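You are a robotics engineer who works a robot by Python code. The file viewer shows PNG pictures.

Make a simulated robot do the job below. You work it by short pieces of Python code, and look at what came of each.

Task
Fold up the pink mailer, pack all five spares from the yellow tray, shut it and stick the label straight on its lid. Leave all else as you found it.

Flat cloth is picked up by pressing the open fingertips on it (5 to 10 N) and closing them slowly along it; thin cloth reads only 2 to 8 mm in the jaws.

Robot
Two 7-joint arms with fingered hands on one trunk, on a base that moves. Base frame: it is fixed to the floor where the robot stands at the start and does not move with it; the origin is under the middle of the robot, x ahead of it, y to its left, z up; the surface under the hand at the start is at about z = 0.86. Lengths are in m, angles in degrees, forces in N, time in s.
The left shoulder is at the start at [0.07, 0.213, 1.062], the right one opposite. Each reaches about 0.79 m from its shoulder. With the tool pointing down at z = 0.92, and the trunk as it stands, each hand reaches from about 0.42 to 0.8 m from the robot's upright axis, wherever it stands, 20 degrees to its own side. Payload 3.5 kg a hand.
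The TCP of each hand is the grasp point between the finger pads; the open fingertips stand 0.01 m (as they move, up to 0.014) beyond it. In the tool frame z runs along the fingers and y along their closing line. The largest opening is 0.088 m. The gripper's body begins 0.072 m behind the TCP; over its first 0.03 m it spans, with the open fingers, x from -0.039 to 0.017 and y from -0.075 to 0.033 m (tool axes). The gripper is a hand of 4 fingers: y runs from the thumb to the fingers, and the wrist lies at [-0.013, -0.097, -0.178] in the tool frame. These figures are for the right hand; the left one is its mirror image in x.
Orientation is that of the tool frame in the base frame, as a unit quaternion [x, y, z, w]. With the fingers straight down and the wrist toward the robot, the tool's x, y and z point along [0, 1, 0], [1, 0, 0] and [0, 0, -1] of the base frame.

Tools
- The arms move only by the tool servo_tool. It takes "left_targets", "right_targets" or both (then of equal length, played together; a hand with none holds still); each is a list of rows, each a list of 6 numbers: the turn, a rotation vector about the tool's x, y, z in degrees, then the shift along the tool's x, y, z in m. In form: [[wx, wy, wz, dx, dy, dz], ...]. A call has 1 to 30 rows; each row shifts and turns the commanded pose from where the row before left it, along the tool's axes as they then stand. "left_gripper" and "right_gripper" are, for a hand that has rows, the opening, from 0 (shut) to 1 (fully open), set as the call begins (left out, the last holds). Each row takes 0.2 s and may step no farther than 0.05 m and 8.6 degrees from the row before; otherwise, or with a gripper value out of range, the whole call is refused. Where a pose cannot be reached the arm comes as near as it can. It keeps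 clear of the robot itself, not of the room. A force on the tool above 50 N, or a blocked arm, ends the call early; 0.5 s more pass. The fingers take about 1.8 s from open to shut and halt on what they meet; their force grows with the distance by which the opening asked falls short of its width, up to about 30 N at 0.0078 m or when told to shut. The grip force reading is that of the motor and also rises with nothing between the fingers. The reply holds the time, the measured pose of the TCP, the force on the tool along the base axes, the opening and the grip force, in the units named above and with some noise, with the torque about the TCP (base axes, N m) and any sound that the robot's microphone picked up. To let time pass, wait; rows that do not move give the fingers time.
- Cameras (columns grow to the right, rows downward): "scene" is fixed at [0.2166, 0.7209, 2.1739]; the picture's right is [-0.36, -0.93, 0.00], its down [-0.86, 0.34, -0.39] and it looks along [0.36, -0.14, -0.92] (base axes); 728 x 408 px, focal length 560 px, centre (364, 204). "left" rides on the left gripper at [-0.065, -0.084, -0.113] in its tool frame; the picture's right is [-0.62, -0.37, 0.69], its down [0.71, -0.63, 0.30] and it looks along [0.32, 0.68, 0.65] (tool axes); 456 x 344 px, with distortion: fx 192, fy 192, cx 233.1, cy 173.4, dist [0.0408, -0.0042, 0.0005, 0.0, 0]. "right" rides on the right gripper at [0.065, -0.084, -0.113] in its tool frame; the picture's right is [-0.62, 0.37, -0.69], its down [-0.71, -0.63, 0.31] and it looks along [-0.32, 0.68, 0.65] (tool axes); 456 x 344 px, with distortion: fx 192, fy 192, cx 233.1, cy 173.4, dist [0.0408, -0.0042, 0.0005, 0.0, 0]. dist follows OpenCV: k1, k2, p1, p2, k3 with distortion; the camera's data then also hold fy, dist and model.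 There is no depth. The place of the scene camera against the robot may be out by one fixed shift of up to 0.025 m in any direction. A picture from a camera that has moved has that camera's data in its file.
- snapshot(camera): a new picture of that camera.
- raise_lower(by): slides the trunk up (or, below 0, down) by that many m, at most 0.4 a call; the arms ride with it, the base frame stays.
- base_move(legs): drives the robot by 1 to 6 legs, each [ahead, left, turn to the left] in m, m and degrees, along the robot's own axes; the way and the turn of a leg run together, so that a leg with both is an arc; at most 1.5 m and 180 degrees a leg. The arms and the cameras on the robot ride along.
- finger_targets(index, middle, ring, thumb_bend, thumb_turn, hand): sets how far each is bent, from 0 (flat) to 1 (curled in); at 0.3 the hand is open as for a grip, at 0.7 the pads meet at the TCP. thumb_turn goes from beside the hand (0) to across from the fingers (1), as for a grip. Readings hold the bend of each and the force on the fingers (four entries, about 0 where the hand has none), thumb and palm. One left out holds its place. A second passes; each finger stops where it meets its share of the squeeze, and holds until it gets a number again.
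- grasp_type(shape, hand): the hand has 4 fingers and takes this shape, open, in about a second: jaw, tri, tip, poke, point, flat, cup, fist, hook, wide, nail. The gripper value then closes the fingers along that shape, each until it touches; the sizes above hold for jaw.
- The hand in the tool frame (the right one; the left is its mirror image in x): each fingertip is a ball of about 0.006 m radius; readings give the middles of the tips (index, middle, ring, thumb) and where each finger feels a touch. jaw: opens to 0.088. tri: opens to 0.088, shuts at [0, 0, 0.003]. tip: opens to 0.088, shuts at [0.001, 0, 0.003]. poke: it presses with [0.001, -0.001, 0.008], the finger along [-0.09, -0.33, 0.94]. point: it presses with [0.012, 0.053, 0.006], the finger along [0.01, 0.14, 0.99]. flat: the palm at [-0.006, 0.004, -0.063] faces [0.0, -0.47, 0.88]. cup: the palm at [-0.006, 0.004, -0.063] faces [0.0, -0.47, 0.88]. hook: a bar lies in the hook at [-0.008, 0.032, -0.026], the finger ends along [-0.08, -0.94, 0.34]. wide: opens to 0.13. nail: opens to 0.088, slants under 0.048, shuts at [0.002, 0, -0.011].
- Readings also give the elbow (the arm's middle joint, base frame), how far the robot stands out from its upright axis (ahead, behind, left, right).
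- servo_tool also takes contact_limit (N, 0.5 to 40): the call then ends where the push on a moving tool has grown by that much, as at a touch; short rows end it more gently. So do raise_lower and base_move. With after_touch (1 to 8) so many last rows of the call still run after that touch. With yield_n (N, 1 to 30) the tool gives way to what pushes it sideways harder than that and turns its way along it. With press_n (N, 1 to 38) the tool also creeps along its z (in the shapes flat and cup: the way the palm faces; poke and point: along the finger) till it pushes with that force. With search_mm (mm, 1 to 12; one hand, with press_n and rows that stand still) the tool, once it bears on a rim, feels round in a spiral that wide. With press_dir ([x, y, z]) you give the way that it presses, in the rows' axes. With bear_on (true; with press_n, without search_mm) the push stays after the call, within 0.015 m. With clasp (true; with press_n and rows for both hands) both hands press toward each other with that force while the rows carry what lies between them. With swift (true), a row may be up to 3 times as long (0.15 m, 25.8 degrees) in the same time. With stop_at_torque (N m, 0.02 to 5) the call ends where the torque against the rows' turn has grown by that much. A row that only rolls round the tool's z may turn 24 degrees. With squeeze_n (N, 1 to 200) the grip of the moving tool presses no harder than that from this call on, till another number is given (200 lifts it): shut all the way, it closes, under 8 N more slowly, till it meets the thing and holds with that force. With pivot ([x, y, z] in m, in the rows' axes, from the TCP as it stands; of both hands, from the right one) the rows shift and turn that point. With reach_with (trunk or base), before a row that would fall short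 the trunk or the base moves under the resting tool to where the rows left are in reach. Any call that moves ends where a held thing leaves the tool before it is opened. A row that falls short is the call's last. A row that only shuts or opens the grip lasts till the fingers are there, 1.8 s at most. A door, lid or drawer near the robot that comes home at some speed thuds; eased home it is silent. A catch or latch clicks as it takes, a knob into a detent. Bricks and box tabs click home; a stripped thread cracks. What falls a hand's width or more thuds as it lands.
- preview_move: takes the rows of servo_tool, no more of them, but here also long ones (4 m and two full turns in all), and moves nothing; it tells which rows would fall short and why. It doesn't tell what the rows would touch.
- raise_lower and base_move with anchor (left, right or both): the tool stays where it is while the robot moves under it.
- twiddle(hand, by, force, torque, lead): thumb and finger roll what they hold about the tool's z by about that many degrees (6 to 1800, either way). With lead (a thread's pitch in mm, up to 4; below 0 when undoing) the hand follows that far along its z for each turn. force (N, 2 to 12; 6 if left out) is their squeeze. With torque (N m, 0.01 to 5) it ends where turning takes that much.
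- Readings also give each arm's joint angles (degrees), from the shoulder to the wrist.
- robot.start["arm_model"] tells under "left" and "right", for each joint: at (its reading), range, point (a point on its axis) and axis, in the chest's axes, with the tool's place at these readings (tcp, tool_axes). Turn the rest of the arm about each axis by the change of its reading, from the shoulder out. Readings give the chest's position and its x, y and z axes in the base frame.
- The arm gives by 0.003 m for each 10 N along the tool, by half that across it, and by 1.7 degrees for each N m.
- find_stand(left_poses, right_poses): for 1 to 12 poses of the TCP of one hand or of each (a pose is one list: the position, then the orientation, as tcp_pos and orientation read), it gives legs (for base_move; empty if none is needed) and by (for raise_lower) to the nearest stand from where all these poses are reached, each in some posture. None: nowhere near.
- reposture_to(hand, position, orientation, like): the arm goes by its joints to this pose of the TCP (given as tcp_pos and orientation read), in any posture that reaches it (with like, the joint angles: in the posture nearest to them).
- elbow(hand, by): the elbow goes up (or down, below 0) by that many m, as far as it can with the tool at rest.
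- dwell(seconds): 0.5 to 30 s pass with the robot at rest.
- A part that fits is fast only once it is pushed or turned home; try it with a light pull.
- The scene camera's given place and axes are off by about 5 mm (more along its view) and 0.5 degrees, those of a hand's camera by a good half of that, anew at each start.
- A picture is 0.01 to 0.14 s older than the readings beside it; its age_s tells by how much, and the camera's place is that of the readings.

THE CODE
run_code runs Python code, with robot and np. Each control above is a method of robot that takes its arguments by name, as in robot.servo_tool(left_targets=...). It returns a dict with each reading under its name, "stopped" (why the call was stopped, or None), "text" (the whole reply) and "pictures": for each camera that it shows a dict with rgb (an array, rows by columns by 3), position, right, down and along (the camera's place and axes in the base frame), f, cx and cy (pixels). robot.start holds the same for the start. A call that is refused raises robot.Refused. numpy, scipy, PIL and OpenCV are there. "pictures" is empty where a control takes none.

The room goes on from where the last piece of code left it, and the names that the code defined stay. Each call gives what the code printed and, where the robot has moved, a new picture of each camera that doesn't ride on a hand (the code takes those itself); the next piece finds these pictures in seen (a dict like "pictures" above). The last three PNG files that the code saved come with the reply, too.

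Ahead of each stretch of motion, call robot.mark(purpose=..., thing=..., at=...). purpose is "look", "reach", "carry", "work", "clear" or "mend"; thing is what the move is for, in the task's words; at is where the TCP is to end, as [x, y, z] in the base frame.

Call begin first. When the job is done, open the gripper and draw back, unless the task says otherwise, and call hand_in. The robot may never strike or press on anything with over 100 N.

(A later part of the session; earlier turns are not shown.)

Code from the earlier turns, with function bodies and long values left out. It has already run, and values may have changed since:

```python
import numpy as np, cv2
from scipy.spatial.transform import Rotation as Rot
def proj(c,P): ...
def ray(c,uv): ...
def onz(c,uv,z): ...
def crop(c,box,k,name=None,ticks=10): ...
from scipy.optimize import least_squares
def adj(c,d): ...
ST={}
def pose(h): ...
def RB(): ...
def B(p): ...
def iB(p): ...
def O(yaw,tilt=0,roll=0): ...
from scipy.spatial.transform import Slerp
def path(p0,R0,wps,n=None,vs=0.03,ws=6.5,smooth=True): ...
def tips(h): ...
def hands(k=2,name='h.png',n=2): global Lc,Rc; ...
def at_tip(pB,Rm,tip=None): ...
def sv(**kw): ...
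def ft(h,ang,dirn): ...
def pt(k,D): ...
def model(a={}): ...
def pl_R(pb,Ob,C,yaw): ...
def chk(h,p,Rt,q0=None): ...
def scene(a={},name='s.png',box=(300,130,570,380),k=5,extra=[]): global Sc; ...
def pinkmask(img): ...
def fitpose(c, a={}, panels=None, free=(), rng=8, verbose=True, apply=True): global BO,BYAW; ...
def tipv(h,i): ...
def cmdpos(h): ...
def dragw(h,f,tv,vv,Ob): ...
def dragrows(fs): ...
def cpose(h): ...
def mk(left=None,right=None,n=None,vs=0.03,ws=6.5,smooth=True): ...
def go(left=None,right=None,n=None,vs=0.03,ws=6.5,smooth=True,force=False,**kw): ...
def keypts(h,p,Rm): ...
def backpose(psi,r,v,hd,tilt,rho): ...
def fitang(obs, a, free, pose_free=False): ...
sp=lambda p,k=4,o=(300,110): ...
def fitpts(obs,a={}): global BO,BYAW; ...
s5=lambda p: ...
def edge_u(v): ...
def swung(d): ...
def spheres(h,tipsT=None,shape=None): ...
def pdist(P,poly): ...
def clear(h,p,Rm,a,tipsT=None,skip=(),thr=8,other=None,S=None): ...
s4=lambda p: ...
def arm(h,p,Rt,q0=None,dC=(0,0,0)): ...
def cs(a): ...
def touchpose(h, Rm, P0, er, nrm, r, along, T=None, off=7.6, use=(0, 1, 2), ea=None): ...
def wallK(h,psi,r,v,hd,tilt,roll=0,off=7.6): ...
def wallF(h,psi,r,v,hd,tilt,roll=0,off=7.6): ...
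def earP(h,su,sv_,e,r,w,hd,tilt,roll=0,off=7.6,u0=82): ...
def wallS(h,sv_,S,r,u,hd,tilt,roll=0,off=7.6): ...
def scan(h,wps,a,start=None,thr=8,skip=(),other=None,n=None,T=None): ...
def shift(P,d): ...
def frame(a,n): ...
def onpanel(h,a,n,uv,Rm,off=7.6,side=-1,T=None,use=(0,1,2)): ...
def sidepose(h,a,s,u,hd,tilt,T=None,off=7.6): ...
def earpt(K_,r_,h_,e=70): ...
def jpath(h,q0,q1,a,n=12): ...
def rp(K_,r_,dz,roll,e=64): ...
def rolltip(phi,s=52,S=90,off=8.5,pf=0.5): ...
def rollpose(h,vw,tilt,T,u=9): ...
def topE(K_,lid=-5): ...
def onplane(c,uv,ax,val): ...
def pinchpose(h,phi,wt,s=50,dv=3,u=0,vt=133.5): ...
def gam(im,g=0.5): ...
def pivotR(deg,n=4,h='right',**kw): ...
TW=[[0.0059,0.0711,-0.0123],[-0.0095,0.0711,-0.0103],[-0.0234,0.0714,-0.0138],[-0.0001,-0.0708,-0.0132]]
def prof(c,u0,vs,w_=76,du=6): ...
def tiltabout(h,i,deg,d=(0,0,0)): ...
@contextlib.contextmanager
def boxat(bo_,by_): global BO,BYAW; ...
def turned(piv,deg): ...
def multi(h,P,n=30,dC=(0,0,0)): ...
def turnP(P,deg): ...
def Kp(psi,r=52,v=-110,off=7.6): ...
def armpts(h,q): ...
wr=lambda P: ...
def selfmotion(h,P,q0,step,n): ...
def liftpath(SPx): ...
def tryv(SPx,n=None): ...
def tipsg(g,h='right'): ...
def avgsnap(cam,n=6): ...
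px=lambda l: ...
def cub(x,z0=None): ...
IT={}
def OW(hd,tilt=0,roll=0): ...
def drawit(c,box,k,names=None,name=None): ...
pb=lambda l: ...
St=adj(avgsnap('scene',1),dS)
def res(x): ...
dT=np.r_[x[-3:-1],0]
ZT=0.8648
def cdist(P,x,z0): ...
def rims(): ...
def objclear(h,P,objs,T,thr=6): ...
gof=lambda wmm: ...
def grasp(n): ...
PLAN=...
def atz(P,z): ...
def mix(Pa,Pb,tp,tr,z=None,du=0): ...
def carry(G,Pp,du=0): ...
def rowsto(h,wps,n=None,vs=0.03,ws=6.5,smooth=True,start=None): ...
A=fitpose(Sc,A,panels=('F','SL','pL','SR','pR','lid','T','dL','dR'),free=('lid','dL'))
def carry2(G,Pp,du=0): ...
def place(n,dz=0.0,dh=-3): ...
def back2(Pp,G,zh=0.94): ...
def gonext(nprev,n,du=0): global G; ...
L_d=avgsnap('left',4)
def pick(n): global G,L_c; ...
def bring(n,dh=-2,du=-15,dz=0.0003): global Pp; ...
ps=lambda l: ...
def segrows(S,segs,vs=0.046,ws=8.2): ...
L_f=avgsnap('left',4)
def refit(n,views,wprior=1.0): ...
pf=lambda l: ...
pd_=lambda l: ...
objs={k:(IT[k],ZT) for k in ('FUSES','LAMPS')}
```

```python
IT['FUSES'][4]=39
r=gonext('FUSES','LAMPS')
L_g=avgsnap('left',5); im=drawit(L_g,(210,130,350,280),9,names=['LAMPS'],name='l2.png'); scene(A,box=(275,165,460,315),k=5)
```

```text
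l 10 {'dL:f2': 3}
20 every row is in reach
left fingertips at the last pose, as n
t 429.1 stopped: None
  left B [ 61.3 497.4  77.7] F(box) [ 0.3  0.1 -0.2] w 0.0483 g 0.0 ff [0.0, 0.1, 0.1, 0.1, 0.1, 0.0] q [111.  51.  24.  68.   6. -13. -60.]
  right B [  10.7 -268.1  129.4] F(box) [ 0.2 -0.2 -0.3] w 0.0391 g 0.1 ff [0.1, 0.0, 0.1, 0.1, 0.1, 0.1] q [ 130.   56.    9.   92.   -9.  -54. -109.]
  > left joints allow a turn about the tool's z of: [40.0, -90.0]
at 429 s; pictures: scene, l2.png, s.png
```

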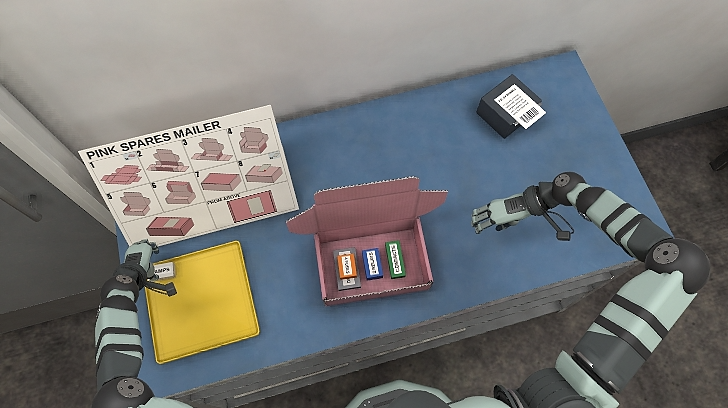

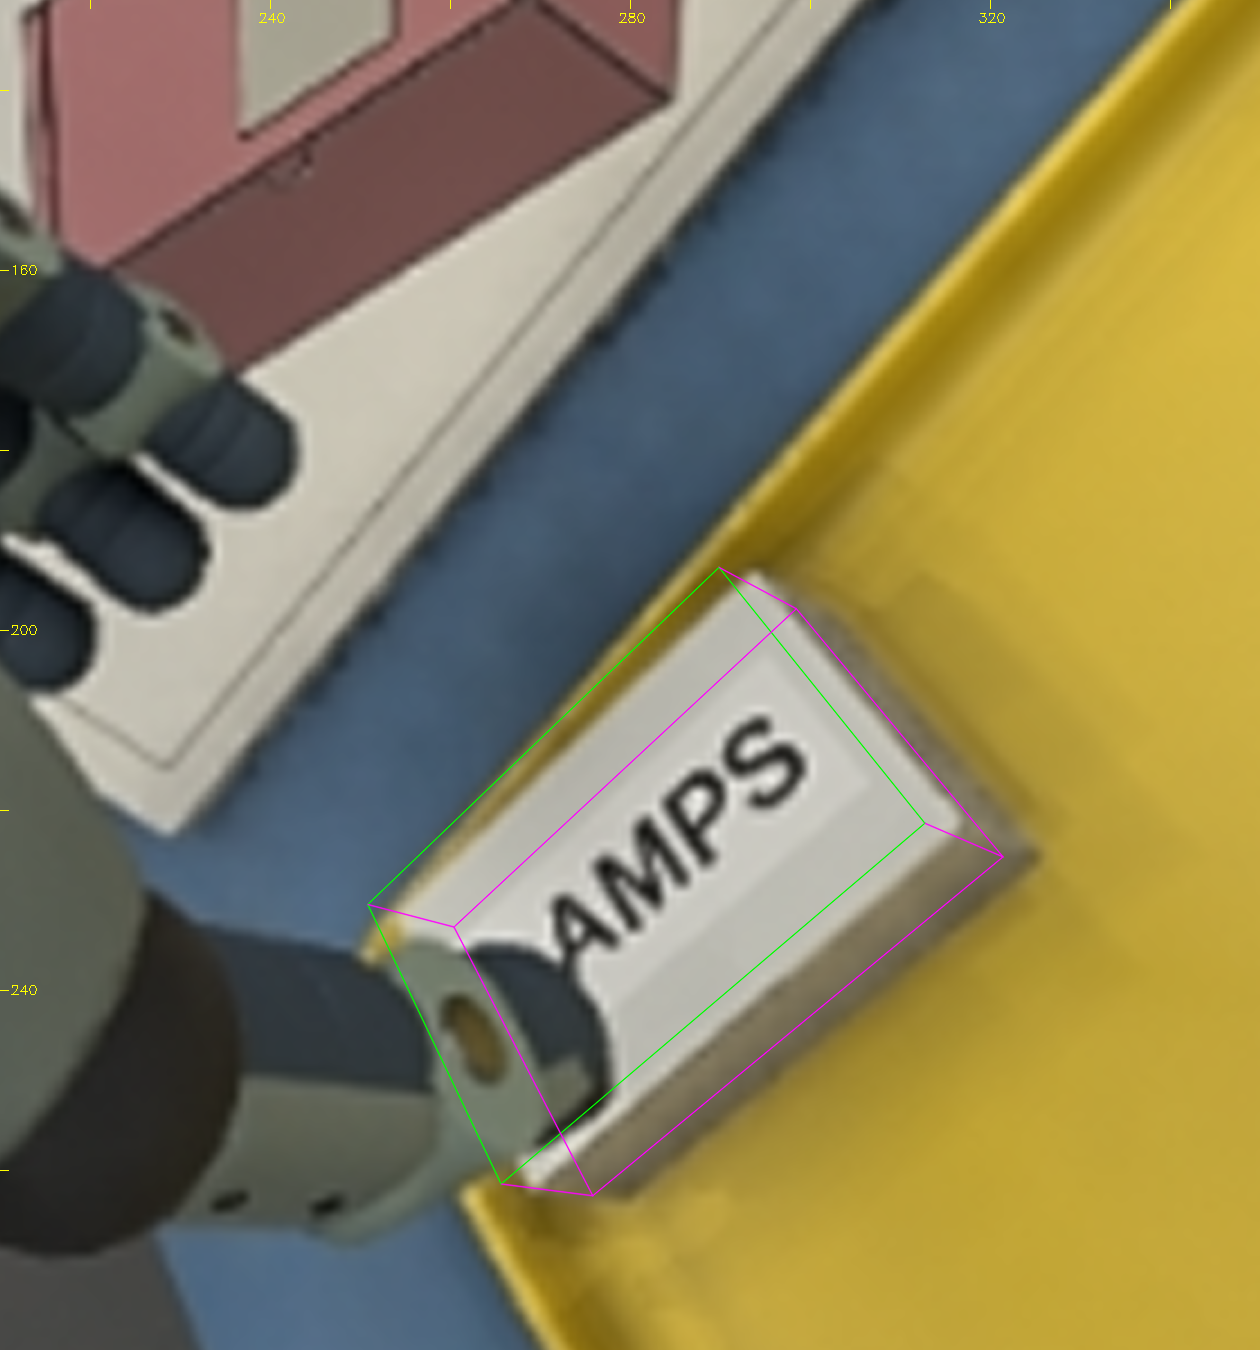

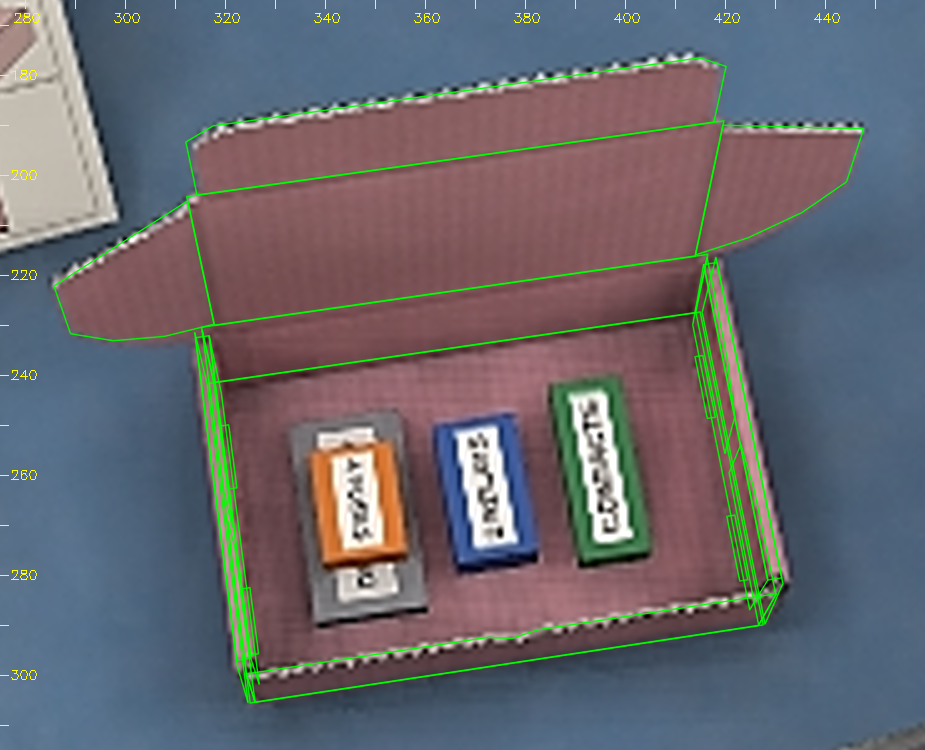

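```python
pg=lambda l:np.array(l,float)/9+[210,130]
IT['LAMPS'][4]=35
refit('LAMPS',[(L_g,pg([(755,573),(962,822),(533,1185),(390,908)]),pg([(1040,856),(628,1197),(832,612)]))],wprior=0.5)
x=IT['LAMPS']; c,s=cs(x[2]-90); fwd=np.array([c,s]); lat=np.array([-s,c])
for z in (0.873,0.875,0.877):
    for nm_,l in (('outer',[(1185,0),(715,530),(392,900)]),('inner',[(1205,0),(728,537)])):
        Q=onz(L_g,pg(l),z)[:,:2]-x[:2]; print(z,nm_,'gap',((Q@fwd)*1e3-x[4]/2).round(1),'at',((Q@lat)*1e3).round())
Q=onz(L_g,pg([(1260,45),(800,555)]),ZT)[:,:2]-x[:2]; print('foot',((Q@fwd)*1e3-x[4]/2).round(1),((Q@lat)*1e3).round())
Q=onz(L_g,pg([(860,0),(172,835)]),0.864)[:,:2]-x[:2]; print('card',((Q@fwd)*1e3-x[4]/2).round(1),((Q@lat)*1e3).round())
# rim height from two hand views of its outer edge
def plane(c,l):
    v=ray(c,l); n=np.cross(v[0],v[-1]); return n/np.linalg.norm(n),np.array(c['position'])
n1,o1=plane(L_g,pg([(1185,0),(392,900)])); n2,o2=plane(adj(St,np.r_[dT,0,0,0]),px([(100,308),(890,90)])); n3,o3=plane(L_d,pd_([(480,250),(1190,187)]))
for (na,oa),(nb,ob) in (((n1,o1),(n2,o2)),((n3,o3),(n2,o2))): print(np.linalg.solve([na,nb,[0,1,0]],[na@oa,nb@ob,1.02]).round(4))
```

```text
LAMPS [ 0.7246  1.0252 78.7789 59.8052 34.9805 17.2707] [-0.0035 -0.0026  0.0481 -0.6001 -0.0195  0.428 ] 0.6
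0.873 outer gap [20.6 13.3  7.3] at [-103.  -27.   35.]
0.873 inner gap [18.8 11.4] at [-104.  -28.]
0.875 outer gap [19.1 11.9  6. ] at [-102.  -28.   34.]
0.875 inner gap [17.3 10. ] at [-103.  -28.]
0.877 outer gap [17.6 10.5  4.6] at [-102.  -28.   33.]
0.877 inner gap [15.9  8.6] at [-103.  -29.]
foot [15.7  8.3] [-104.  -31.]
card [63.2 48.5] [-85.  71.]
[0.7563 1.02   0.8673]
[0.7395 1.02   0.9093]
at 429 s; pictures: none, as the robot has not moved
```

```python
crop(L_g,(225,215,345,344),9,name='l2.png')
for z in (0.875,0.877):
    for nm_,l in (('outer',[(463,1195),(540,1345)]),('inner',[(480,1192),(558,1345)])):
        Q=onz(L_g,pg(l),z)[:,:2]-x[:2]; print(z,nm_,'gap',((Q@lat)*1e3-x[3]/2).round(1),'at',((Q@fwd)*1e3).round())
Q=onz(L_g,pg([(548,1230),(615,1345)]),ZT)[:,:2]-x[:2]; print('foot',((Q@lat)*1e3-x[3]/2).round(1),((Q@fwd)*1e3).round())
```

```text
0.875 outer gap [12.7 11.8] at [-10. -27.]
0.875 inner gap [10.5  9.8] at [-11. -28.]
0.877 outer gap [11.4 10.5] at [-11. -28.]
0.877 inner gap [9.3 8.5] at [-12. -29.]
foot [10.8  9.5] [-15. -28.]
at 429 s; pictures: l2.png
```

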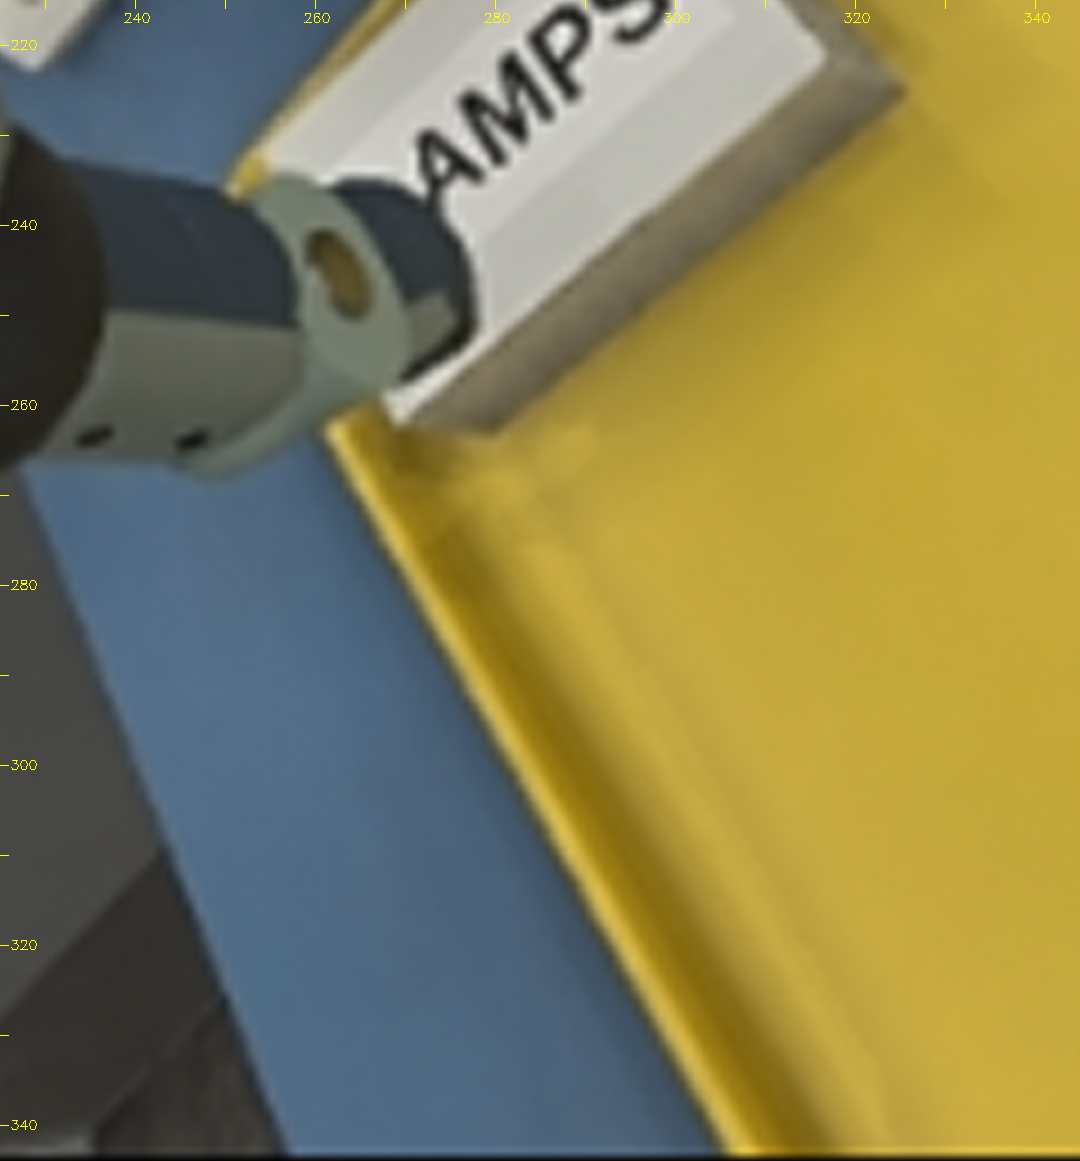

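```python
Rm=OW(x[2]-90,4); Tmid=np.array(ST['left_fingertips'][1])
def lampose(d,z,la=3): 
    c=np.r_[x[:2]+fwd*(x[4]/2+d)/1000+lat*la/1000,z]; return (c-Rm@Tmid,Rm)
robot.mark(purpose='reach',thing='LAMPS spare',at=lampose(9,0.882)[0].tolist())
r=sv(left_targets=segrows(cpose('left'),[(lampose(10,0.905),1),(lampose(10,0.893),1),(lampose(9.5,0.888),1)]))
r=sv(left_targets=segrows(cpose('left'),[(lampose(9,0.8805),4)]),contact_limit=1.5)
p,R_=pose('left'); Q=p+np.array(ST['left_fingertips'])@R_.T; print('z',Q[:,2].round(4),'d',((Q[:,:2]-x[:2])@fwd*1e3-x[4]/2).round(1),ST.get('left_touch'))
L_c=avgsnap('left',4); drawit(L_c,(180,130,310,270),8,names=['LAMPS'],name='l2.png');
```

```text
t 430.6 stopped: None
  left B [ 56.8 493.1  25. ] F(box) [-0.5 -0.6 -0.6] w 0.0483 g 0.3 ff [0.0, 0.0, 0.1, 0.1, 0.0, 0.0] q [101.  50.  26.  65.  -0.  -9. -59.]
  right B [  10.5 -268.6  129.4] F(box) [ 0.6 -0.1 -0.4] w 0.0391 g 0.0 ff [0.0, 0.1, 0.0, 0.1, 0.0, 0.0] q [ 130.   56.    9.   92.   -9.  -54. -109.]
  > left joints allow a turn about the tool's z of: [40.0, -90.0]
t 431.7 stopped: None
  left B [ 57.6 494.2  18.4] F(box) [0.9 0.6 0.5] w 0.0485 g 0.0 ff [0.1, 0.7, 0.0, 0.0, 0.0, 0.1] q [100.  50.  26.  64.  -1.  -9. -59.]
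  right B [  10.5 -268.6  129.4] F(box) [-1.   0.3  0.1] w 0.0391 g 0.0 ff [0.0, 0.0, 0.0, 0.0, 0.0, 0.1] q [ 130.   56.    9.   92.   -9.  -54. -109.]
  > left joints allow a turn about the tool's z of: [40.0, -90.0]
z [0.8794 0.881  0.8833 0.8755] d [  9.8   9.2  10.  -49.8] [None, [0.0081, 0.0292, 0.0096], None, None]
at 432 s; pictures: scene, l2.png
```

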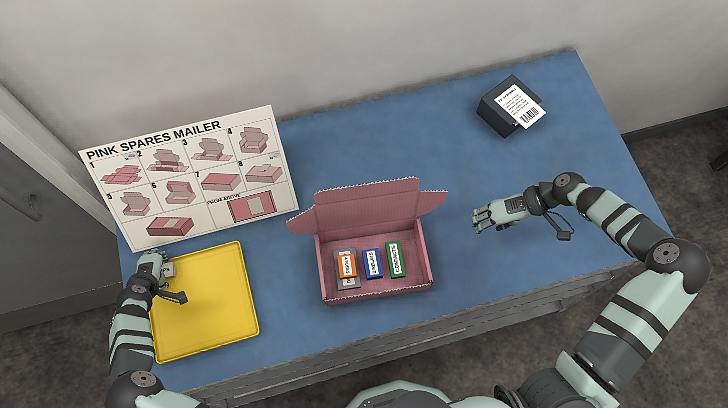

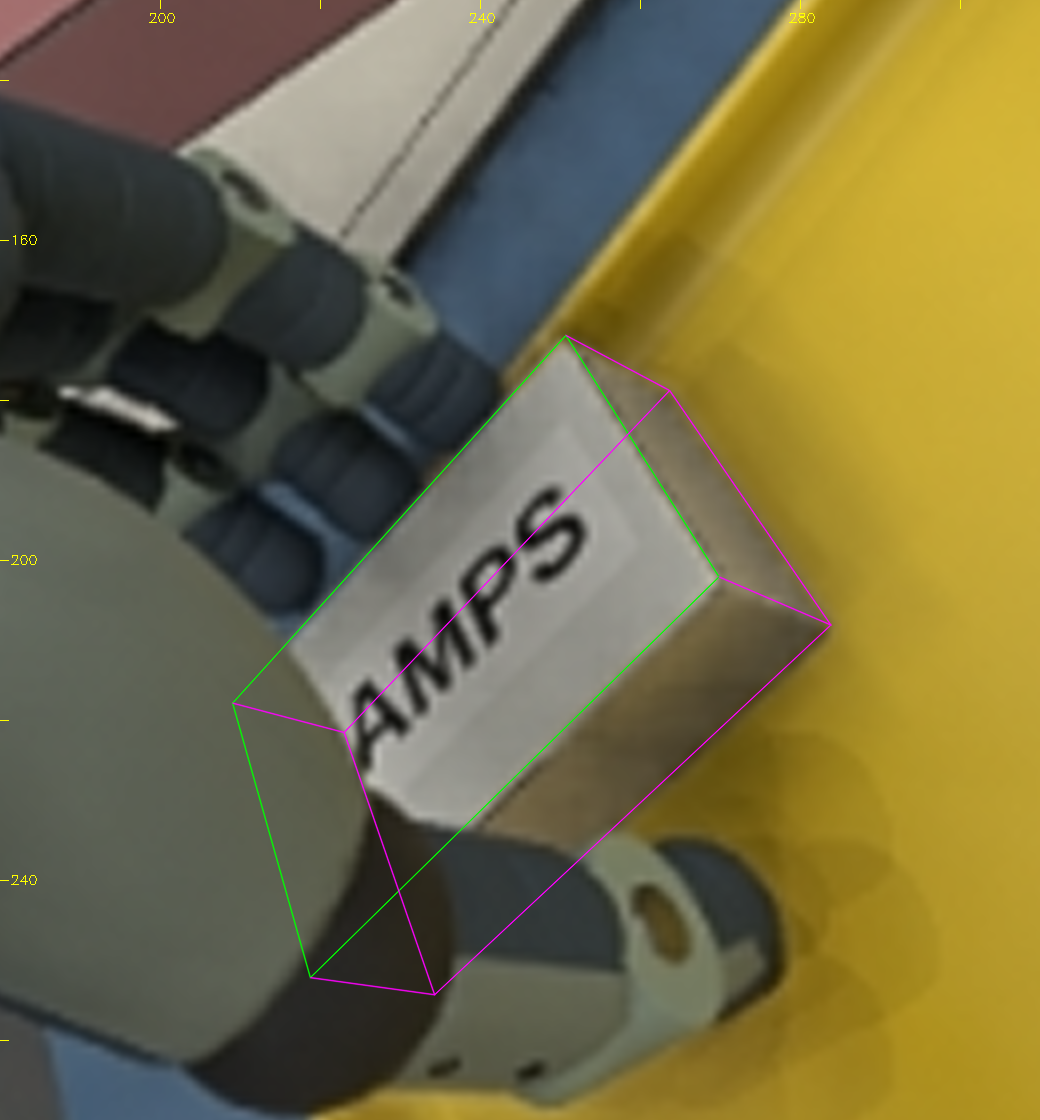

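```python
G=lampose(-4,0.8772)
robot.mark(purpose='reach',thing='LAMPS spare',at=G[0].tolist())
r=sv(left_targets=segrows(cpose('left'),[(lampose(3,0.8808),1),(lampose(-1.5,0.8792),1),(G,1)]))
r=sv(left_targets=[[0]*6],left_gripper=0.0,squeeze_n=10); print(np.array(ST['left_fingertips']))
p,R_=pose('left'); Q=p+np.array(ST['left_fingertips'])@R_.T; print('z',Q[:,2].round(4),'d',((Q[:,:2]-x[:2])@fwd*1e3-x[4]/2).round(1),((Q[:,:2]-x[:2])@lat*1e3).round(1))
xm=x.copy(); IT['LAMPS']=x.copy(); IT['LAMPS'][:2]+=fwd*(((Q[1,:2]+Q[3,:2])/2-x[:2])@fwd)
L_c=avgsnap('left',4); drawit(L_c,(180,130,310,280),7,names=['LAMPS'],name='l2.png');
```

```text
t 432.7 stopped: None
  left B [ 45.3 492.6  15.3] F(box) [0.1 0.1 0. ] w 0.0489 g 0.0 ff [0.1, 0.1, 0.1, 0.0, 0.0, 0.1] q [101.  52.  27.  67.   1.  -8. -61.]
  right B [  10.5 -268.5  129.4] F(box) [ 0.  -0.2 -0.1] w 0.0391 g 0.2 ff [0.0, 0.0, 0.0, 0.0, 0.1, 0.0] q [ 131.   56.    9.   92.   -9.  -54. -109.]
  > left joints allow a turn about the tool's z of: [40.0, -90.0]
t 434.0 stopped: None
  left B [ 45.2 492.7  15.3] F(box) [ 0.1  0.1 -0.7] w 0.0291 g 9.6 ff [4.4, 2.3, 1.7, 0.0, 8.3, 0.1] q [101.  52.  27.  67.   1.  -8. -61.]
  right B [  10.5 -268.5  129.4] F(box) [-0.2 -0.2  0.1] w 0.0391 g 0.2 ff [0.0, 0.0, 0.1, 0.0, 0.0, 0.1] q [ 131.   56.    9.   92.   -9.  -54. -109.]
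  > left joints allow a turn about the tool's z of: [40.0, -90.0]
[[-0.0047  0.0203  0.0044]
 [ 0.0102  0.0197  0.0035]
 [ 0.0244  0.0193  0.0017]
 [-0.0014 -0.0234  0.0032]]
z [0.8752 0.8761 0.8779 0.8736] d [-12.1 -12.8 -13.4 -55.8] [-10.5   4.4  18.6  -7.3]
at 434 s; pictures: scene, l2.png
```

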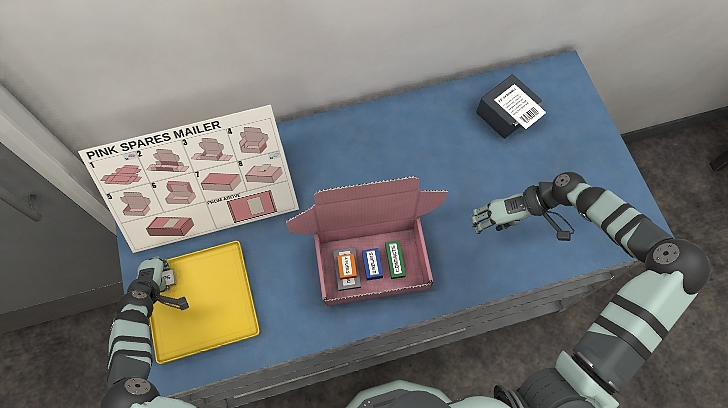

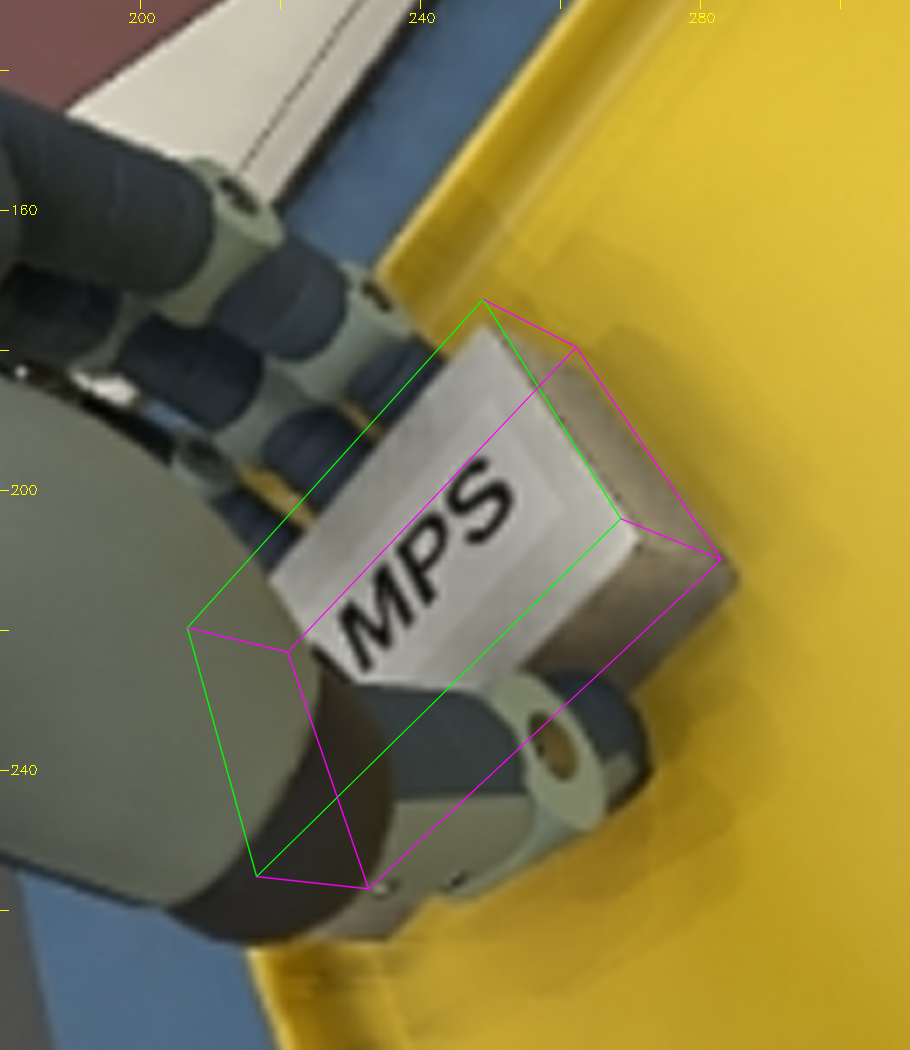

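```python
PLAN['LAMPS'].update(uv=(3,-62),dx=-6,zc=0.8753,tilt=4,z0=0.863+0.0152)
Pp=place('LAMPS',0.0002,-2); segs=carry2(G,Pp,-45)
bad=[c for p_,R_ in path(*pose('left'),[s[0] for s in segs[:-3]],None,0.02,5,False) for c in [clear('left',p_,R_,A,thr=15,skip=('base',))] if any(k[:2] in('dL','li','T:') for k in c)]
print(bad)
if not bad: bring('LAMPS',dh=-2,du=-45,dz=0.0002)
```

```text
[]
22 every row is in reach
left fingertips at the last pose, as n
t 438.8 stopped: None
  left B [ -3.3 -62.4  31. ] F(box) [-0.7  1.7  4.5] w 0.0279 g 9.9 ff [5.0, 3.7, 1.7, 0.0, 11.1, 0.1] q [ 99.   0.  40.  75.  -1. -28. -91.]
  right B [  10.3 -269.2  130.3] F(box) [ 0.8  0.8 -0.6] w 0.0391 g 0.1 ff [0.0, 0.0, 0.0, 0.1, 0.0, 0.1] q [ 130.   56.    9.   92.   -9.  -53. -109.]
  > left joints allow a turn about the tool's z of: [60.0, -130.0]
[[ -8.4 -82.8  29.2]
 [  5.5 -82.1  29. ]
 [ 18.9 -81.9  31.7]
 [ -2.3 -39.3  26.6]]
at 439 s; pictures: scene, h.png, s.png
```

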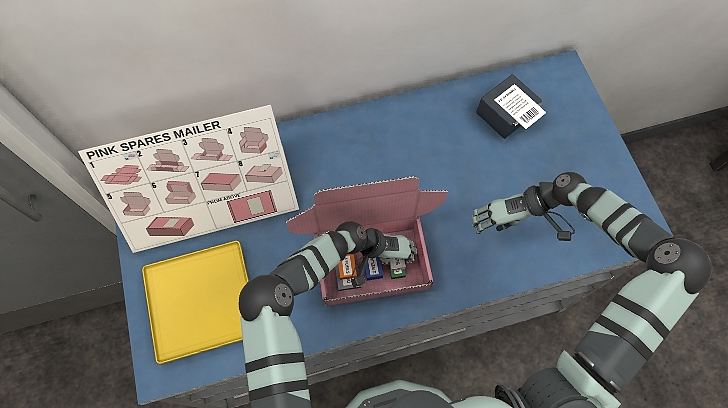

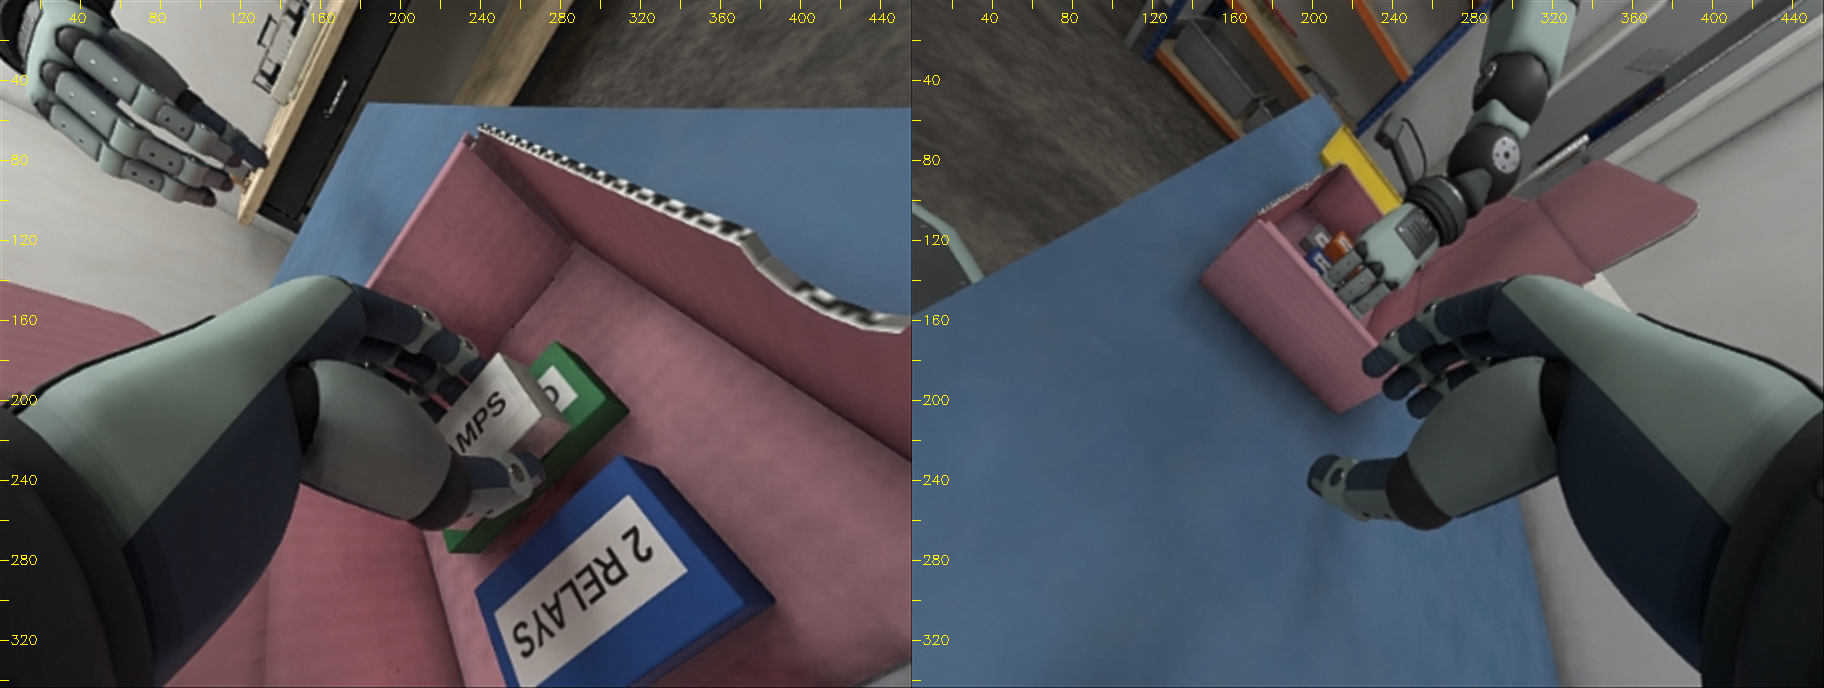

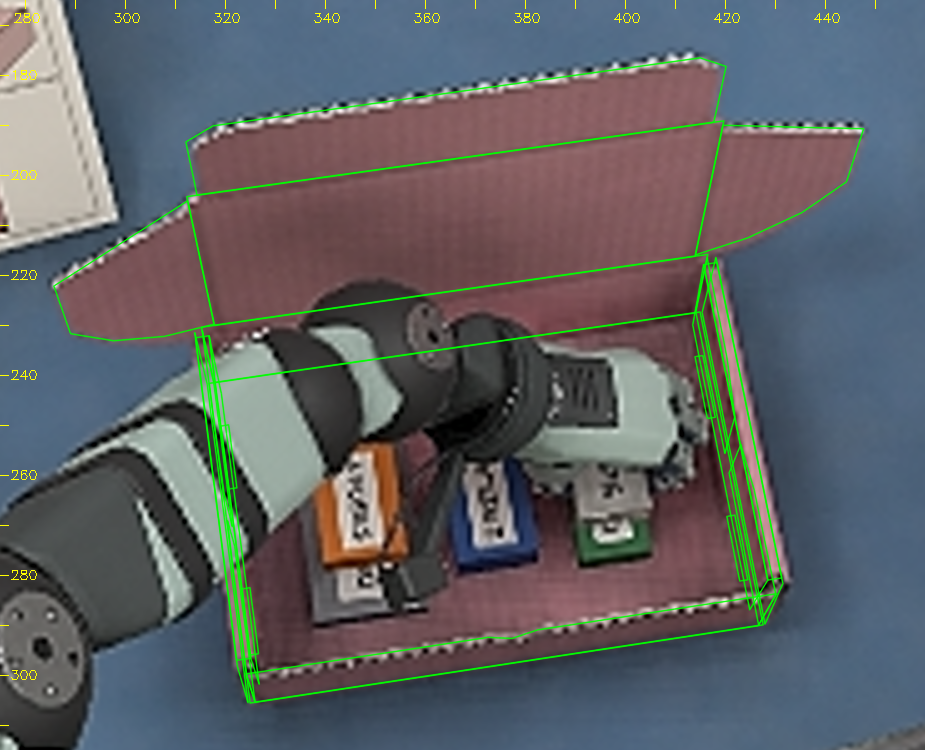

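```python
KK=88.3
HG=np.array([81.5+75.5*np.cos(np.radians(KK)),0,75.5*np.sin(np.radians(KK))])
def lf(lam): c,s=cs(lam); return np.array([-s,0,c]),np.array([-c,0,-s])
def lidpt(lam,s,v,n): es,en=lf(lam); return HG+s*es+n*en+np.array([0,v,0])
def st(lam,**k): return dict(A,K=KK,lid=lam+90-KK,**k)
def flapvn(d,r,off=7.8): c,s=cs(d); return 116.4+r*c+off*s, r*s-off*c
def Lori(lam,beta,gam):
    es,en=lf(lam); z=np.array([0,-1.,0]); y=-en; Rm=np.c_[np.cross(y,z),y,z]
    return RB()@Rm@Rot.from_euler('y',beta,degrees=True).as_matrix()@Rot.from_euler('x',-gam,degrees=True).as_matrix()
def Lthumb(lam,d,r,s,g,beta,gam,off=7.8):
    v,n=flapvn(d,r,off); return at_tip(lidpt(lam,s,v,n),Lori(lam,beta,gam),tipsg(g,'left')[3])
def Lpinch(lam,s,beta,gam,v=74,n=4.5): return at_tip(lidpt(lam,s,v,n),Lori(lam,beta,gam),[0,0,0.003])
for beta in (0,20,35):
  for gam in (0,15):
    q=[110,40,20,80,0,-30,-80]; print('beta',beta,'gam',gam)
    for nm_,P in (('start',Lthumb(0,10,52,72,0.4,beta,gam,16)),('90',Lthumb(4,90,50,80,0.4,beta,gam)),('pinch',Lpinch(0,92,beta,gam)),('42',Lpinch(42,92,beta,gam))):
        q,e,er,mg,Pt=arm('left',*P,q0=q); print('   ',nm_,q.round(),round(e*1e3),round(mg),'elb',Pt[3].round(),'wr',Pt[5].round())
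```

```text
beta 0 gam 0
    start [ 61.  37.  89.  53. -21. -46. -10.] 0 51 elb [-241.  366.  251.] wr [ 26. 350. 135.]
    90 [ 63.  46.  78.  79. -30. -30. -15.] 0 54 elb [-270.  403.  268.] wr [-35. 304. 135.]
    pinch [ 69.  41.  74.  81. -28. -21. -11.] 0 56 elb [-243.  385.  281.] wr [-18. 255. 155.]
    42 [ 48.  33.  87.  65. -54. -46. -41.] 0 30 elb [-267.  345.  194.] wr [-45. 255.  67.]
beta 0 gam 15
    start [ 63.  45.  80.  71. -30. -20.  -9.] 0 54 elb [-266.  397.  264.] wr [-18. 328. 135.]
    90 [ 63.  50.  73.  91. -39.  -9. -20.] 0 45 elb [-287.  416.  270.] wr [-79. 282. 132.]
    pinch [ 69.  44.  71.  93. -34.   2. -17.] 0 50 elb [-254.  394.  279.] wr [-61. 224. 155.]
    42 [ 38.  30.  95.  68. -60. -39. -44.] 0 24 elb [-291.  326.  160.] wr [-77. 224.  38.]
beta 20 gam 0
    start [ 80.  42.  70.  66. -12. -33. -18.] 0 64 elb [-236.  392.  321.] wr [ 26. 344. 197.]
    90 [ 83.  51.  64.  91. -16. -16. -25.] 0 53 elb [-267.  421.  334.] wr [-39. 298. 197.]
    pinch [ 86.  43.  64.  90. -12. -11. -18.] 0 54 elb [-237.  397.  346.] wr [-18. 248. 217.]
    42 [ 63.  44.  67.  90. -50. -18. -61.] 0 34 elb [-268.  396.  258.] wr [-87. 248. 113.]
beta 20 gam 15
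    start [ 81.  49.  65.  81. -20.  -9. -20.] 0 63 elb [-260.  414.  326.] wr [-18. 323. 189.]
    90 [ 81.  54.  61. 101. -27.   4. -30.] 0 43 elb [-283.  431.  328.] wr [-83. 276. 186.]
    pinch [ 85.  45.  62. 101. -21.  12. -23.] 0 43 elb [-245.  404.  338.] wr [-61. 219. 207.]
    42 [ 48.  40.  79.  88. -59. -16. -67.] 0 25 elb [-288.  374.  204.] wr [-112.  219.   76.]
beta 35 gam 0
    start [ 93.  42.  58.  74.  -3. -23. -23.] 0 65 elb [-230.  393.  370.] wr [ 26. 325. 240.]
    90 [ 97.  50.  55.  98.  -5.  -6. -28.] 0 46 elb [-261.  419.  380.] wr [-42. 279. 240.]
    pinch [ 98.  41.  58.  95.  -0.  -3. -20.] 0 49 elb [-228.  389.  393.] wr [-18. 229. 261.]
    42 [ 73.  47.  57. 103. -48.   1. -74.] 0 36 elb [-265.  409.  293.] wr [-116.  229.  145.]
beta 35 gam 15
    start [ 93.  48.  56.  88. -11.  -1. -26.] 0 56 elb [-253.  414.  368.] wr [-18. 307. 227.]
    90 [ 93.  53.  54. 108. -17.  14. -35.] 0 36 elb [-276.  430.  368.] wr [-86. 260. 224.]
    pinch [ 96.  43.  56. 106.  -9.  20. -25.] 0 38 elb [-236.  398.  380.] wr [-61. 204. 243.]
    42 [ 53.  43.  71.  99. -60.  -1. -84.] 0 24 elb [-285.  388.  225.] wr [-136.  204.  103.]
at 439 s; pictures: none, as the robot has not moved
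```

```python
BE,GA,GL=25,0,0.4
TL4=tipsg(GL,'left'); TWr=tipsg(1.0); TWr=np.array(TW)
Pp=cpose('left'); LS=Lthumb(-1,17,52,74,GL,BE,GA,22)
La=atz(Pp,0.985); Lb=(B([-12,60,135]),Slerp([0,1],Rot.from_matrix([Pp[1],LS[1]]))(0.2).as_matrix()); Lc_=(B([-5,225,150]),Slerp([0,1],Rot.from_matrix([Pp[1],LS[1]]))(0.72).as_matrix())
Ld=(B([75,228,152]),LS[1]); Le=shift(LS,(4,38,0))
print('LS',iB(LS[0]).round()); scan('left',[La,Lb,Lc_,Ld,Le,LS],A,T=TL4,thr=12,skip=('base',))
SW=[(2,30,53,74,12),(5,50,51,76,10),(6,72,50,80,8.5),(4,95,49,85,7.8),(1,122,47,90,7.8)]
for lam,d,r_,s,off in SW:
    P=Lthumb(lam,d,r_,s,GL,BE,GA,off); print(lam,d,iB(P[0]+TL4@P[1].T).round().tolist(),clear('left',*P,st(lam,dL=d),tipsT=TL4,thr=8))
for lam in (0,20,42):
    P=Lpinch(lam,92,BE,GA); print('pinch',lam,clear('left',*P,st(lam,dL=168,T=105 if lam==42 else 0),tipsT=tipsg(0.07,'left'),thr=10))
def Rflap(lam,d,r,s,hd,tilt,off=7.6): return onpanel('right',st(lam,dR=d),'dR',(157+s,-(116.4+r)),O(hd,tilt),T=TWr,off=off)
RF=[(0,0,52,92,94,10),(0,30,52,92,92,10),(0,60,50,94,90,10),(0,88,46,96,88,10),(4,106,44,98,88,10),(22,108,42,102,88,10),(42,108,40,106,88,10)]
for lam,d,r_,s,hd,ti in RF:
    P=Rflap(lam,d,r_,s,hd,ti); print(lam,d,iB(P[0]+TWr@P[1].T).round().tolist(),clear('right',*P,st(lam,dR=d),tipsT=TWr,thr=8),arm('right',*P)[0].round())
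```

```text
LS [124. 175. 150.]
   l 0 {'eKR:f1': 10, 'SR:f1': 11, 'pR:f1': 5, 'pR:f2': 9, 'IR:f1': 5, 'IR:f2': 9}
   l 1 {'pR:f1': 7, 'IR:f1': 7}
   l 17 {'dL:f2': 12}
   l 18 {'dL:f2': 11}
2 30 [[130.0, 166.0, 156.0], [132.0, 171.0, 143.0], [131.0, 180.0, 131.0], [65.0, 168.0, 149.0]] {'dL:th': 5}
5 50 [[109.0, 154.0, 158.0], [111.0, 160.0, 146.0], [111.0, 169.0, 134.0], [45.0, 157.0, 148.0]] {'dL:th': 3}
6 72 [[95.0, 138.0, 162.0], [98.0, 143.0, 149.0], [98.0, 152.0, 137.0], [31.0, 140.0, 150.0]] {'dL:th': 1}
4 95 [[93.0, 118.0, 166.0], [95.0, 123.0, 153.0], [95.0, 132.0, 142.0], [28.0, 120.0, 157.0]] {'dL:th': 1}
1 122 [[103.0, 96.0, 170.0], [105.0, 101.0, 157.0], [104.0, 110.0, 146.0], [38.0, 98.0, 165.0]] {'dL:th': 1}
pinch 0 {'lid:f0': -1, 'lid:f1': 0, 'lid:f2': -1, 'lid:th': 8, 'dL:f0': 8, 'dL:f1': 8, 'dL:f2': 5, 'dL:th': -1}
pinch 20 {'lid:f0': -1, 'lid:f1': 0, 'lid:f2': -1, 'lid:th': 8, 'dL:f0': 8, 'dL:f1': 8, 'dL:f2': 5, 'dL:th': -1}
pinch 42 {'lid:f0': -1, 'lid:f1': 0, 'lid:f2': -1, 'lid:th': 8, 'dL:f0': 8, 'dL:f1': 8, 'dL:f2': 5, 'dL:th': -1}
0 0 [[92.0, -168.0, 167.0], [108.0, -167.0, 166.0], [122.0, -166.0, 169.0], [108.0, -308.0, 144.0]] {'dR:f0': 2} [112.  40.  24.  64. -17. -65. -95.]
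0 30 [[65.0, -165.0, 167.0], [81.0, -164.0, 166.0], [95.0, -164.0, 169.0], [76.0, -305.0, 144.0]] {'dR:f0': 1} [120.  43.  18.  77. -14. -57. -98.]
0 60 [[44.0, -149.0, 170.0], [60.0, -148.0, 168.0], [73.0, -149.0, 171.0], [50.0, -288.0, 146.0]] {'dR:f0': 1} [125.  44.  16.  87. -11. -50. -99.]
0 88 [[27.0, -126.0, 172.0], [43.0, -126.0, 170.0], [57.0, -127.0, 173.0], [28.0, -266.0, 148.0]] {'dR:f0': 1, 'dR:f1': 1, 'dR:f2': 3} [129.  45.  16.  96.  -7. -42. -99.]
4 106 [[9.0, -112.0, 170.0], [25.0, -112.0, 168.0], [39.0, -113.0, 171.0], [10.0, -252.0, 146.0]] {'dR:f0': 7, 'dR:f1': 3, 'dR:f2': 0} [131.  45.  16. 101.  -6. -38. -99.]
22 108 [[-18.0, -111.0, 153.0], [-2.0, -111.0, 151.0], [12.0, -112.0, 155.0], [-17.0, -251.0, 130.0]] {'dR:f0': 8, 'dR:f1': 4, 'dR:f2': 0} [ 132.   47.   13.  108.   -6.  -33. -102.]
42 108 [[-40.0, -112.0, 126.0], [-25.0, -112.0, 124.0], [-11.0, -113.0, 128.0], [-39.0, -252.0, 103.0]] {'dR:f0': 6, 'dR:f1': 2, 'dR:f2': 0} [ 130.   47.   10.  111.   -8.  -29. -105.]
at 439 s; pictures: scene
```

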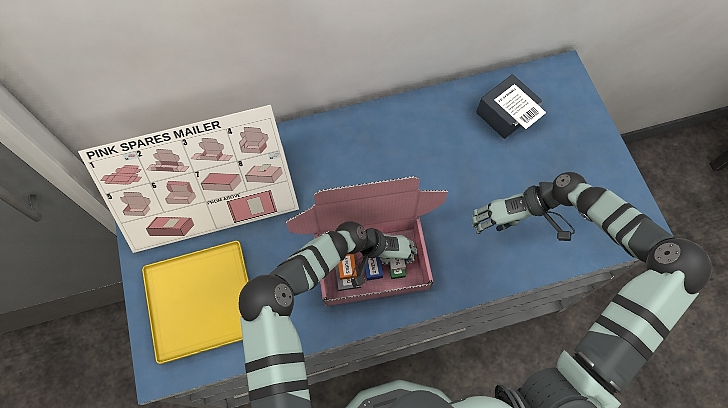

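```python
RS=shift(Rflap(*RF[0]),(7,-3,0)); Ra=at_tip([50,-222,152],O(92,12),TWr[0]); Rb=at_tip([101,-208,165],O(94,10),TWr[0])
scan('right',[Ra,Rb,RS],A,T=TWr,thr=9)
rl=segrows(Pp,[(Pp,2),(atz(Pp,Pp[0][2]+0.015),1),(atz(Pp,0.955),2),(La,1),(Lb,None),(Lc_,None),(Ld,None),(Le,2),(LS,3)])
n_=len(rl); rr=[[0]*6]*(n_-16)+rowsto('right',[Ra,Rb,RS],n=16)
t=robot.preview_move(left_targets=rl,right_targets=rr)['text']; print(n_,t[:80]); assert 'every row' in t
robot.mark(purpose='reach',thing='pink mailer dust flaps',at=LS[0].tolist())
r=sv(left_targets=rl,right_targets=rr,left_gripper=0.335,right_gripper=1.0,squeeze_n=200)
print(tips('left').round(),tips('right').round())
scene(A,box=(250,130,510,330),k=5); hands()
```

```text
r 7 {'dR:f0': 7}
25 every row is in reach
left fingertips at the last pose, as now bent (base frame)
t 446.1 stopped: None
  left B [124.5 174.5 149.5] F(box) [-0.6 -0.4  0. ] w 0.0427 g 0.0 ff [0.1, 0.1, 0.0, 0.0, 0.0, 0.1] q [ 87.  42.  62.  70. -11. -29. -17.]
  right B [ 109.9 -240.2  142.5] F(box) [-0.7  1.5  0. ] w 0.129 g 0.0 ff [0.0, 0.0, 0.0, 0.0, 0.0, 0.0] q [ 110.   41.   27.   61.  -11.  -67. -100.]
  > left joints allow a turn about the tool's z of: [50.0, -90.0]
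  > right joints allow a turn about the tool's z of: [200.0, -40.0]
[[151. 168. 151.]
 [151. 176. 139.]
 [152. 183. 128.]
 [ 96. 172. 149.]] [[ 101. -173.  166.]
 [ 116. -172.  166.]
 [ 128. -170.  169.]
 [ 114. -312.  143.]]
at 446 s; pictures: scene, s.png, h.png
```

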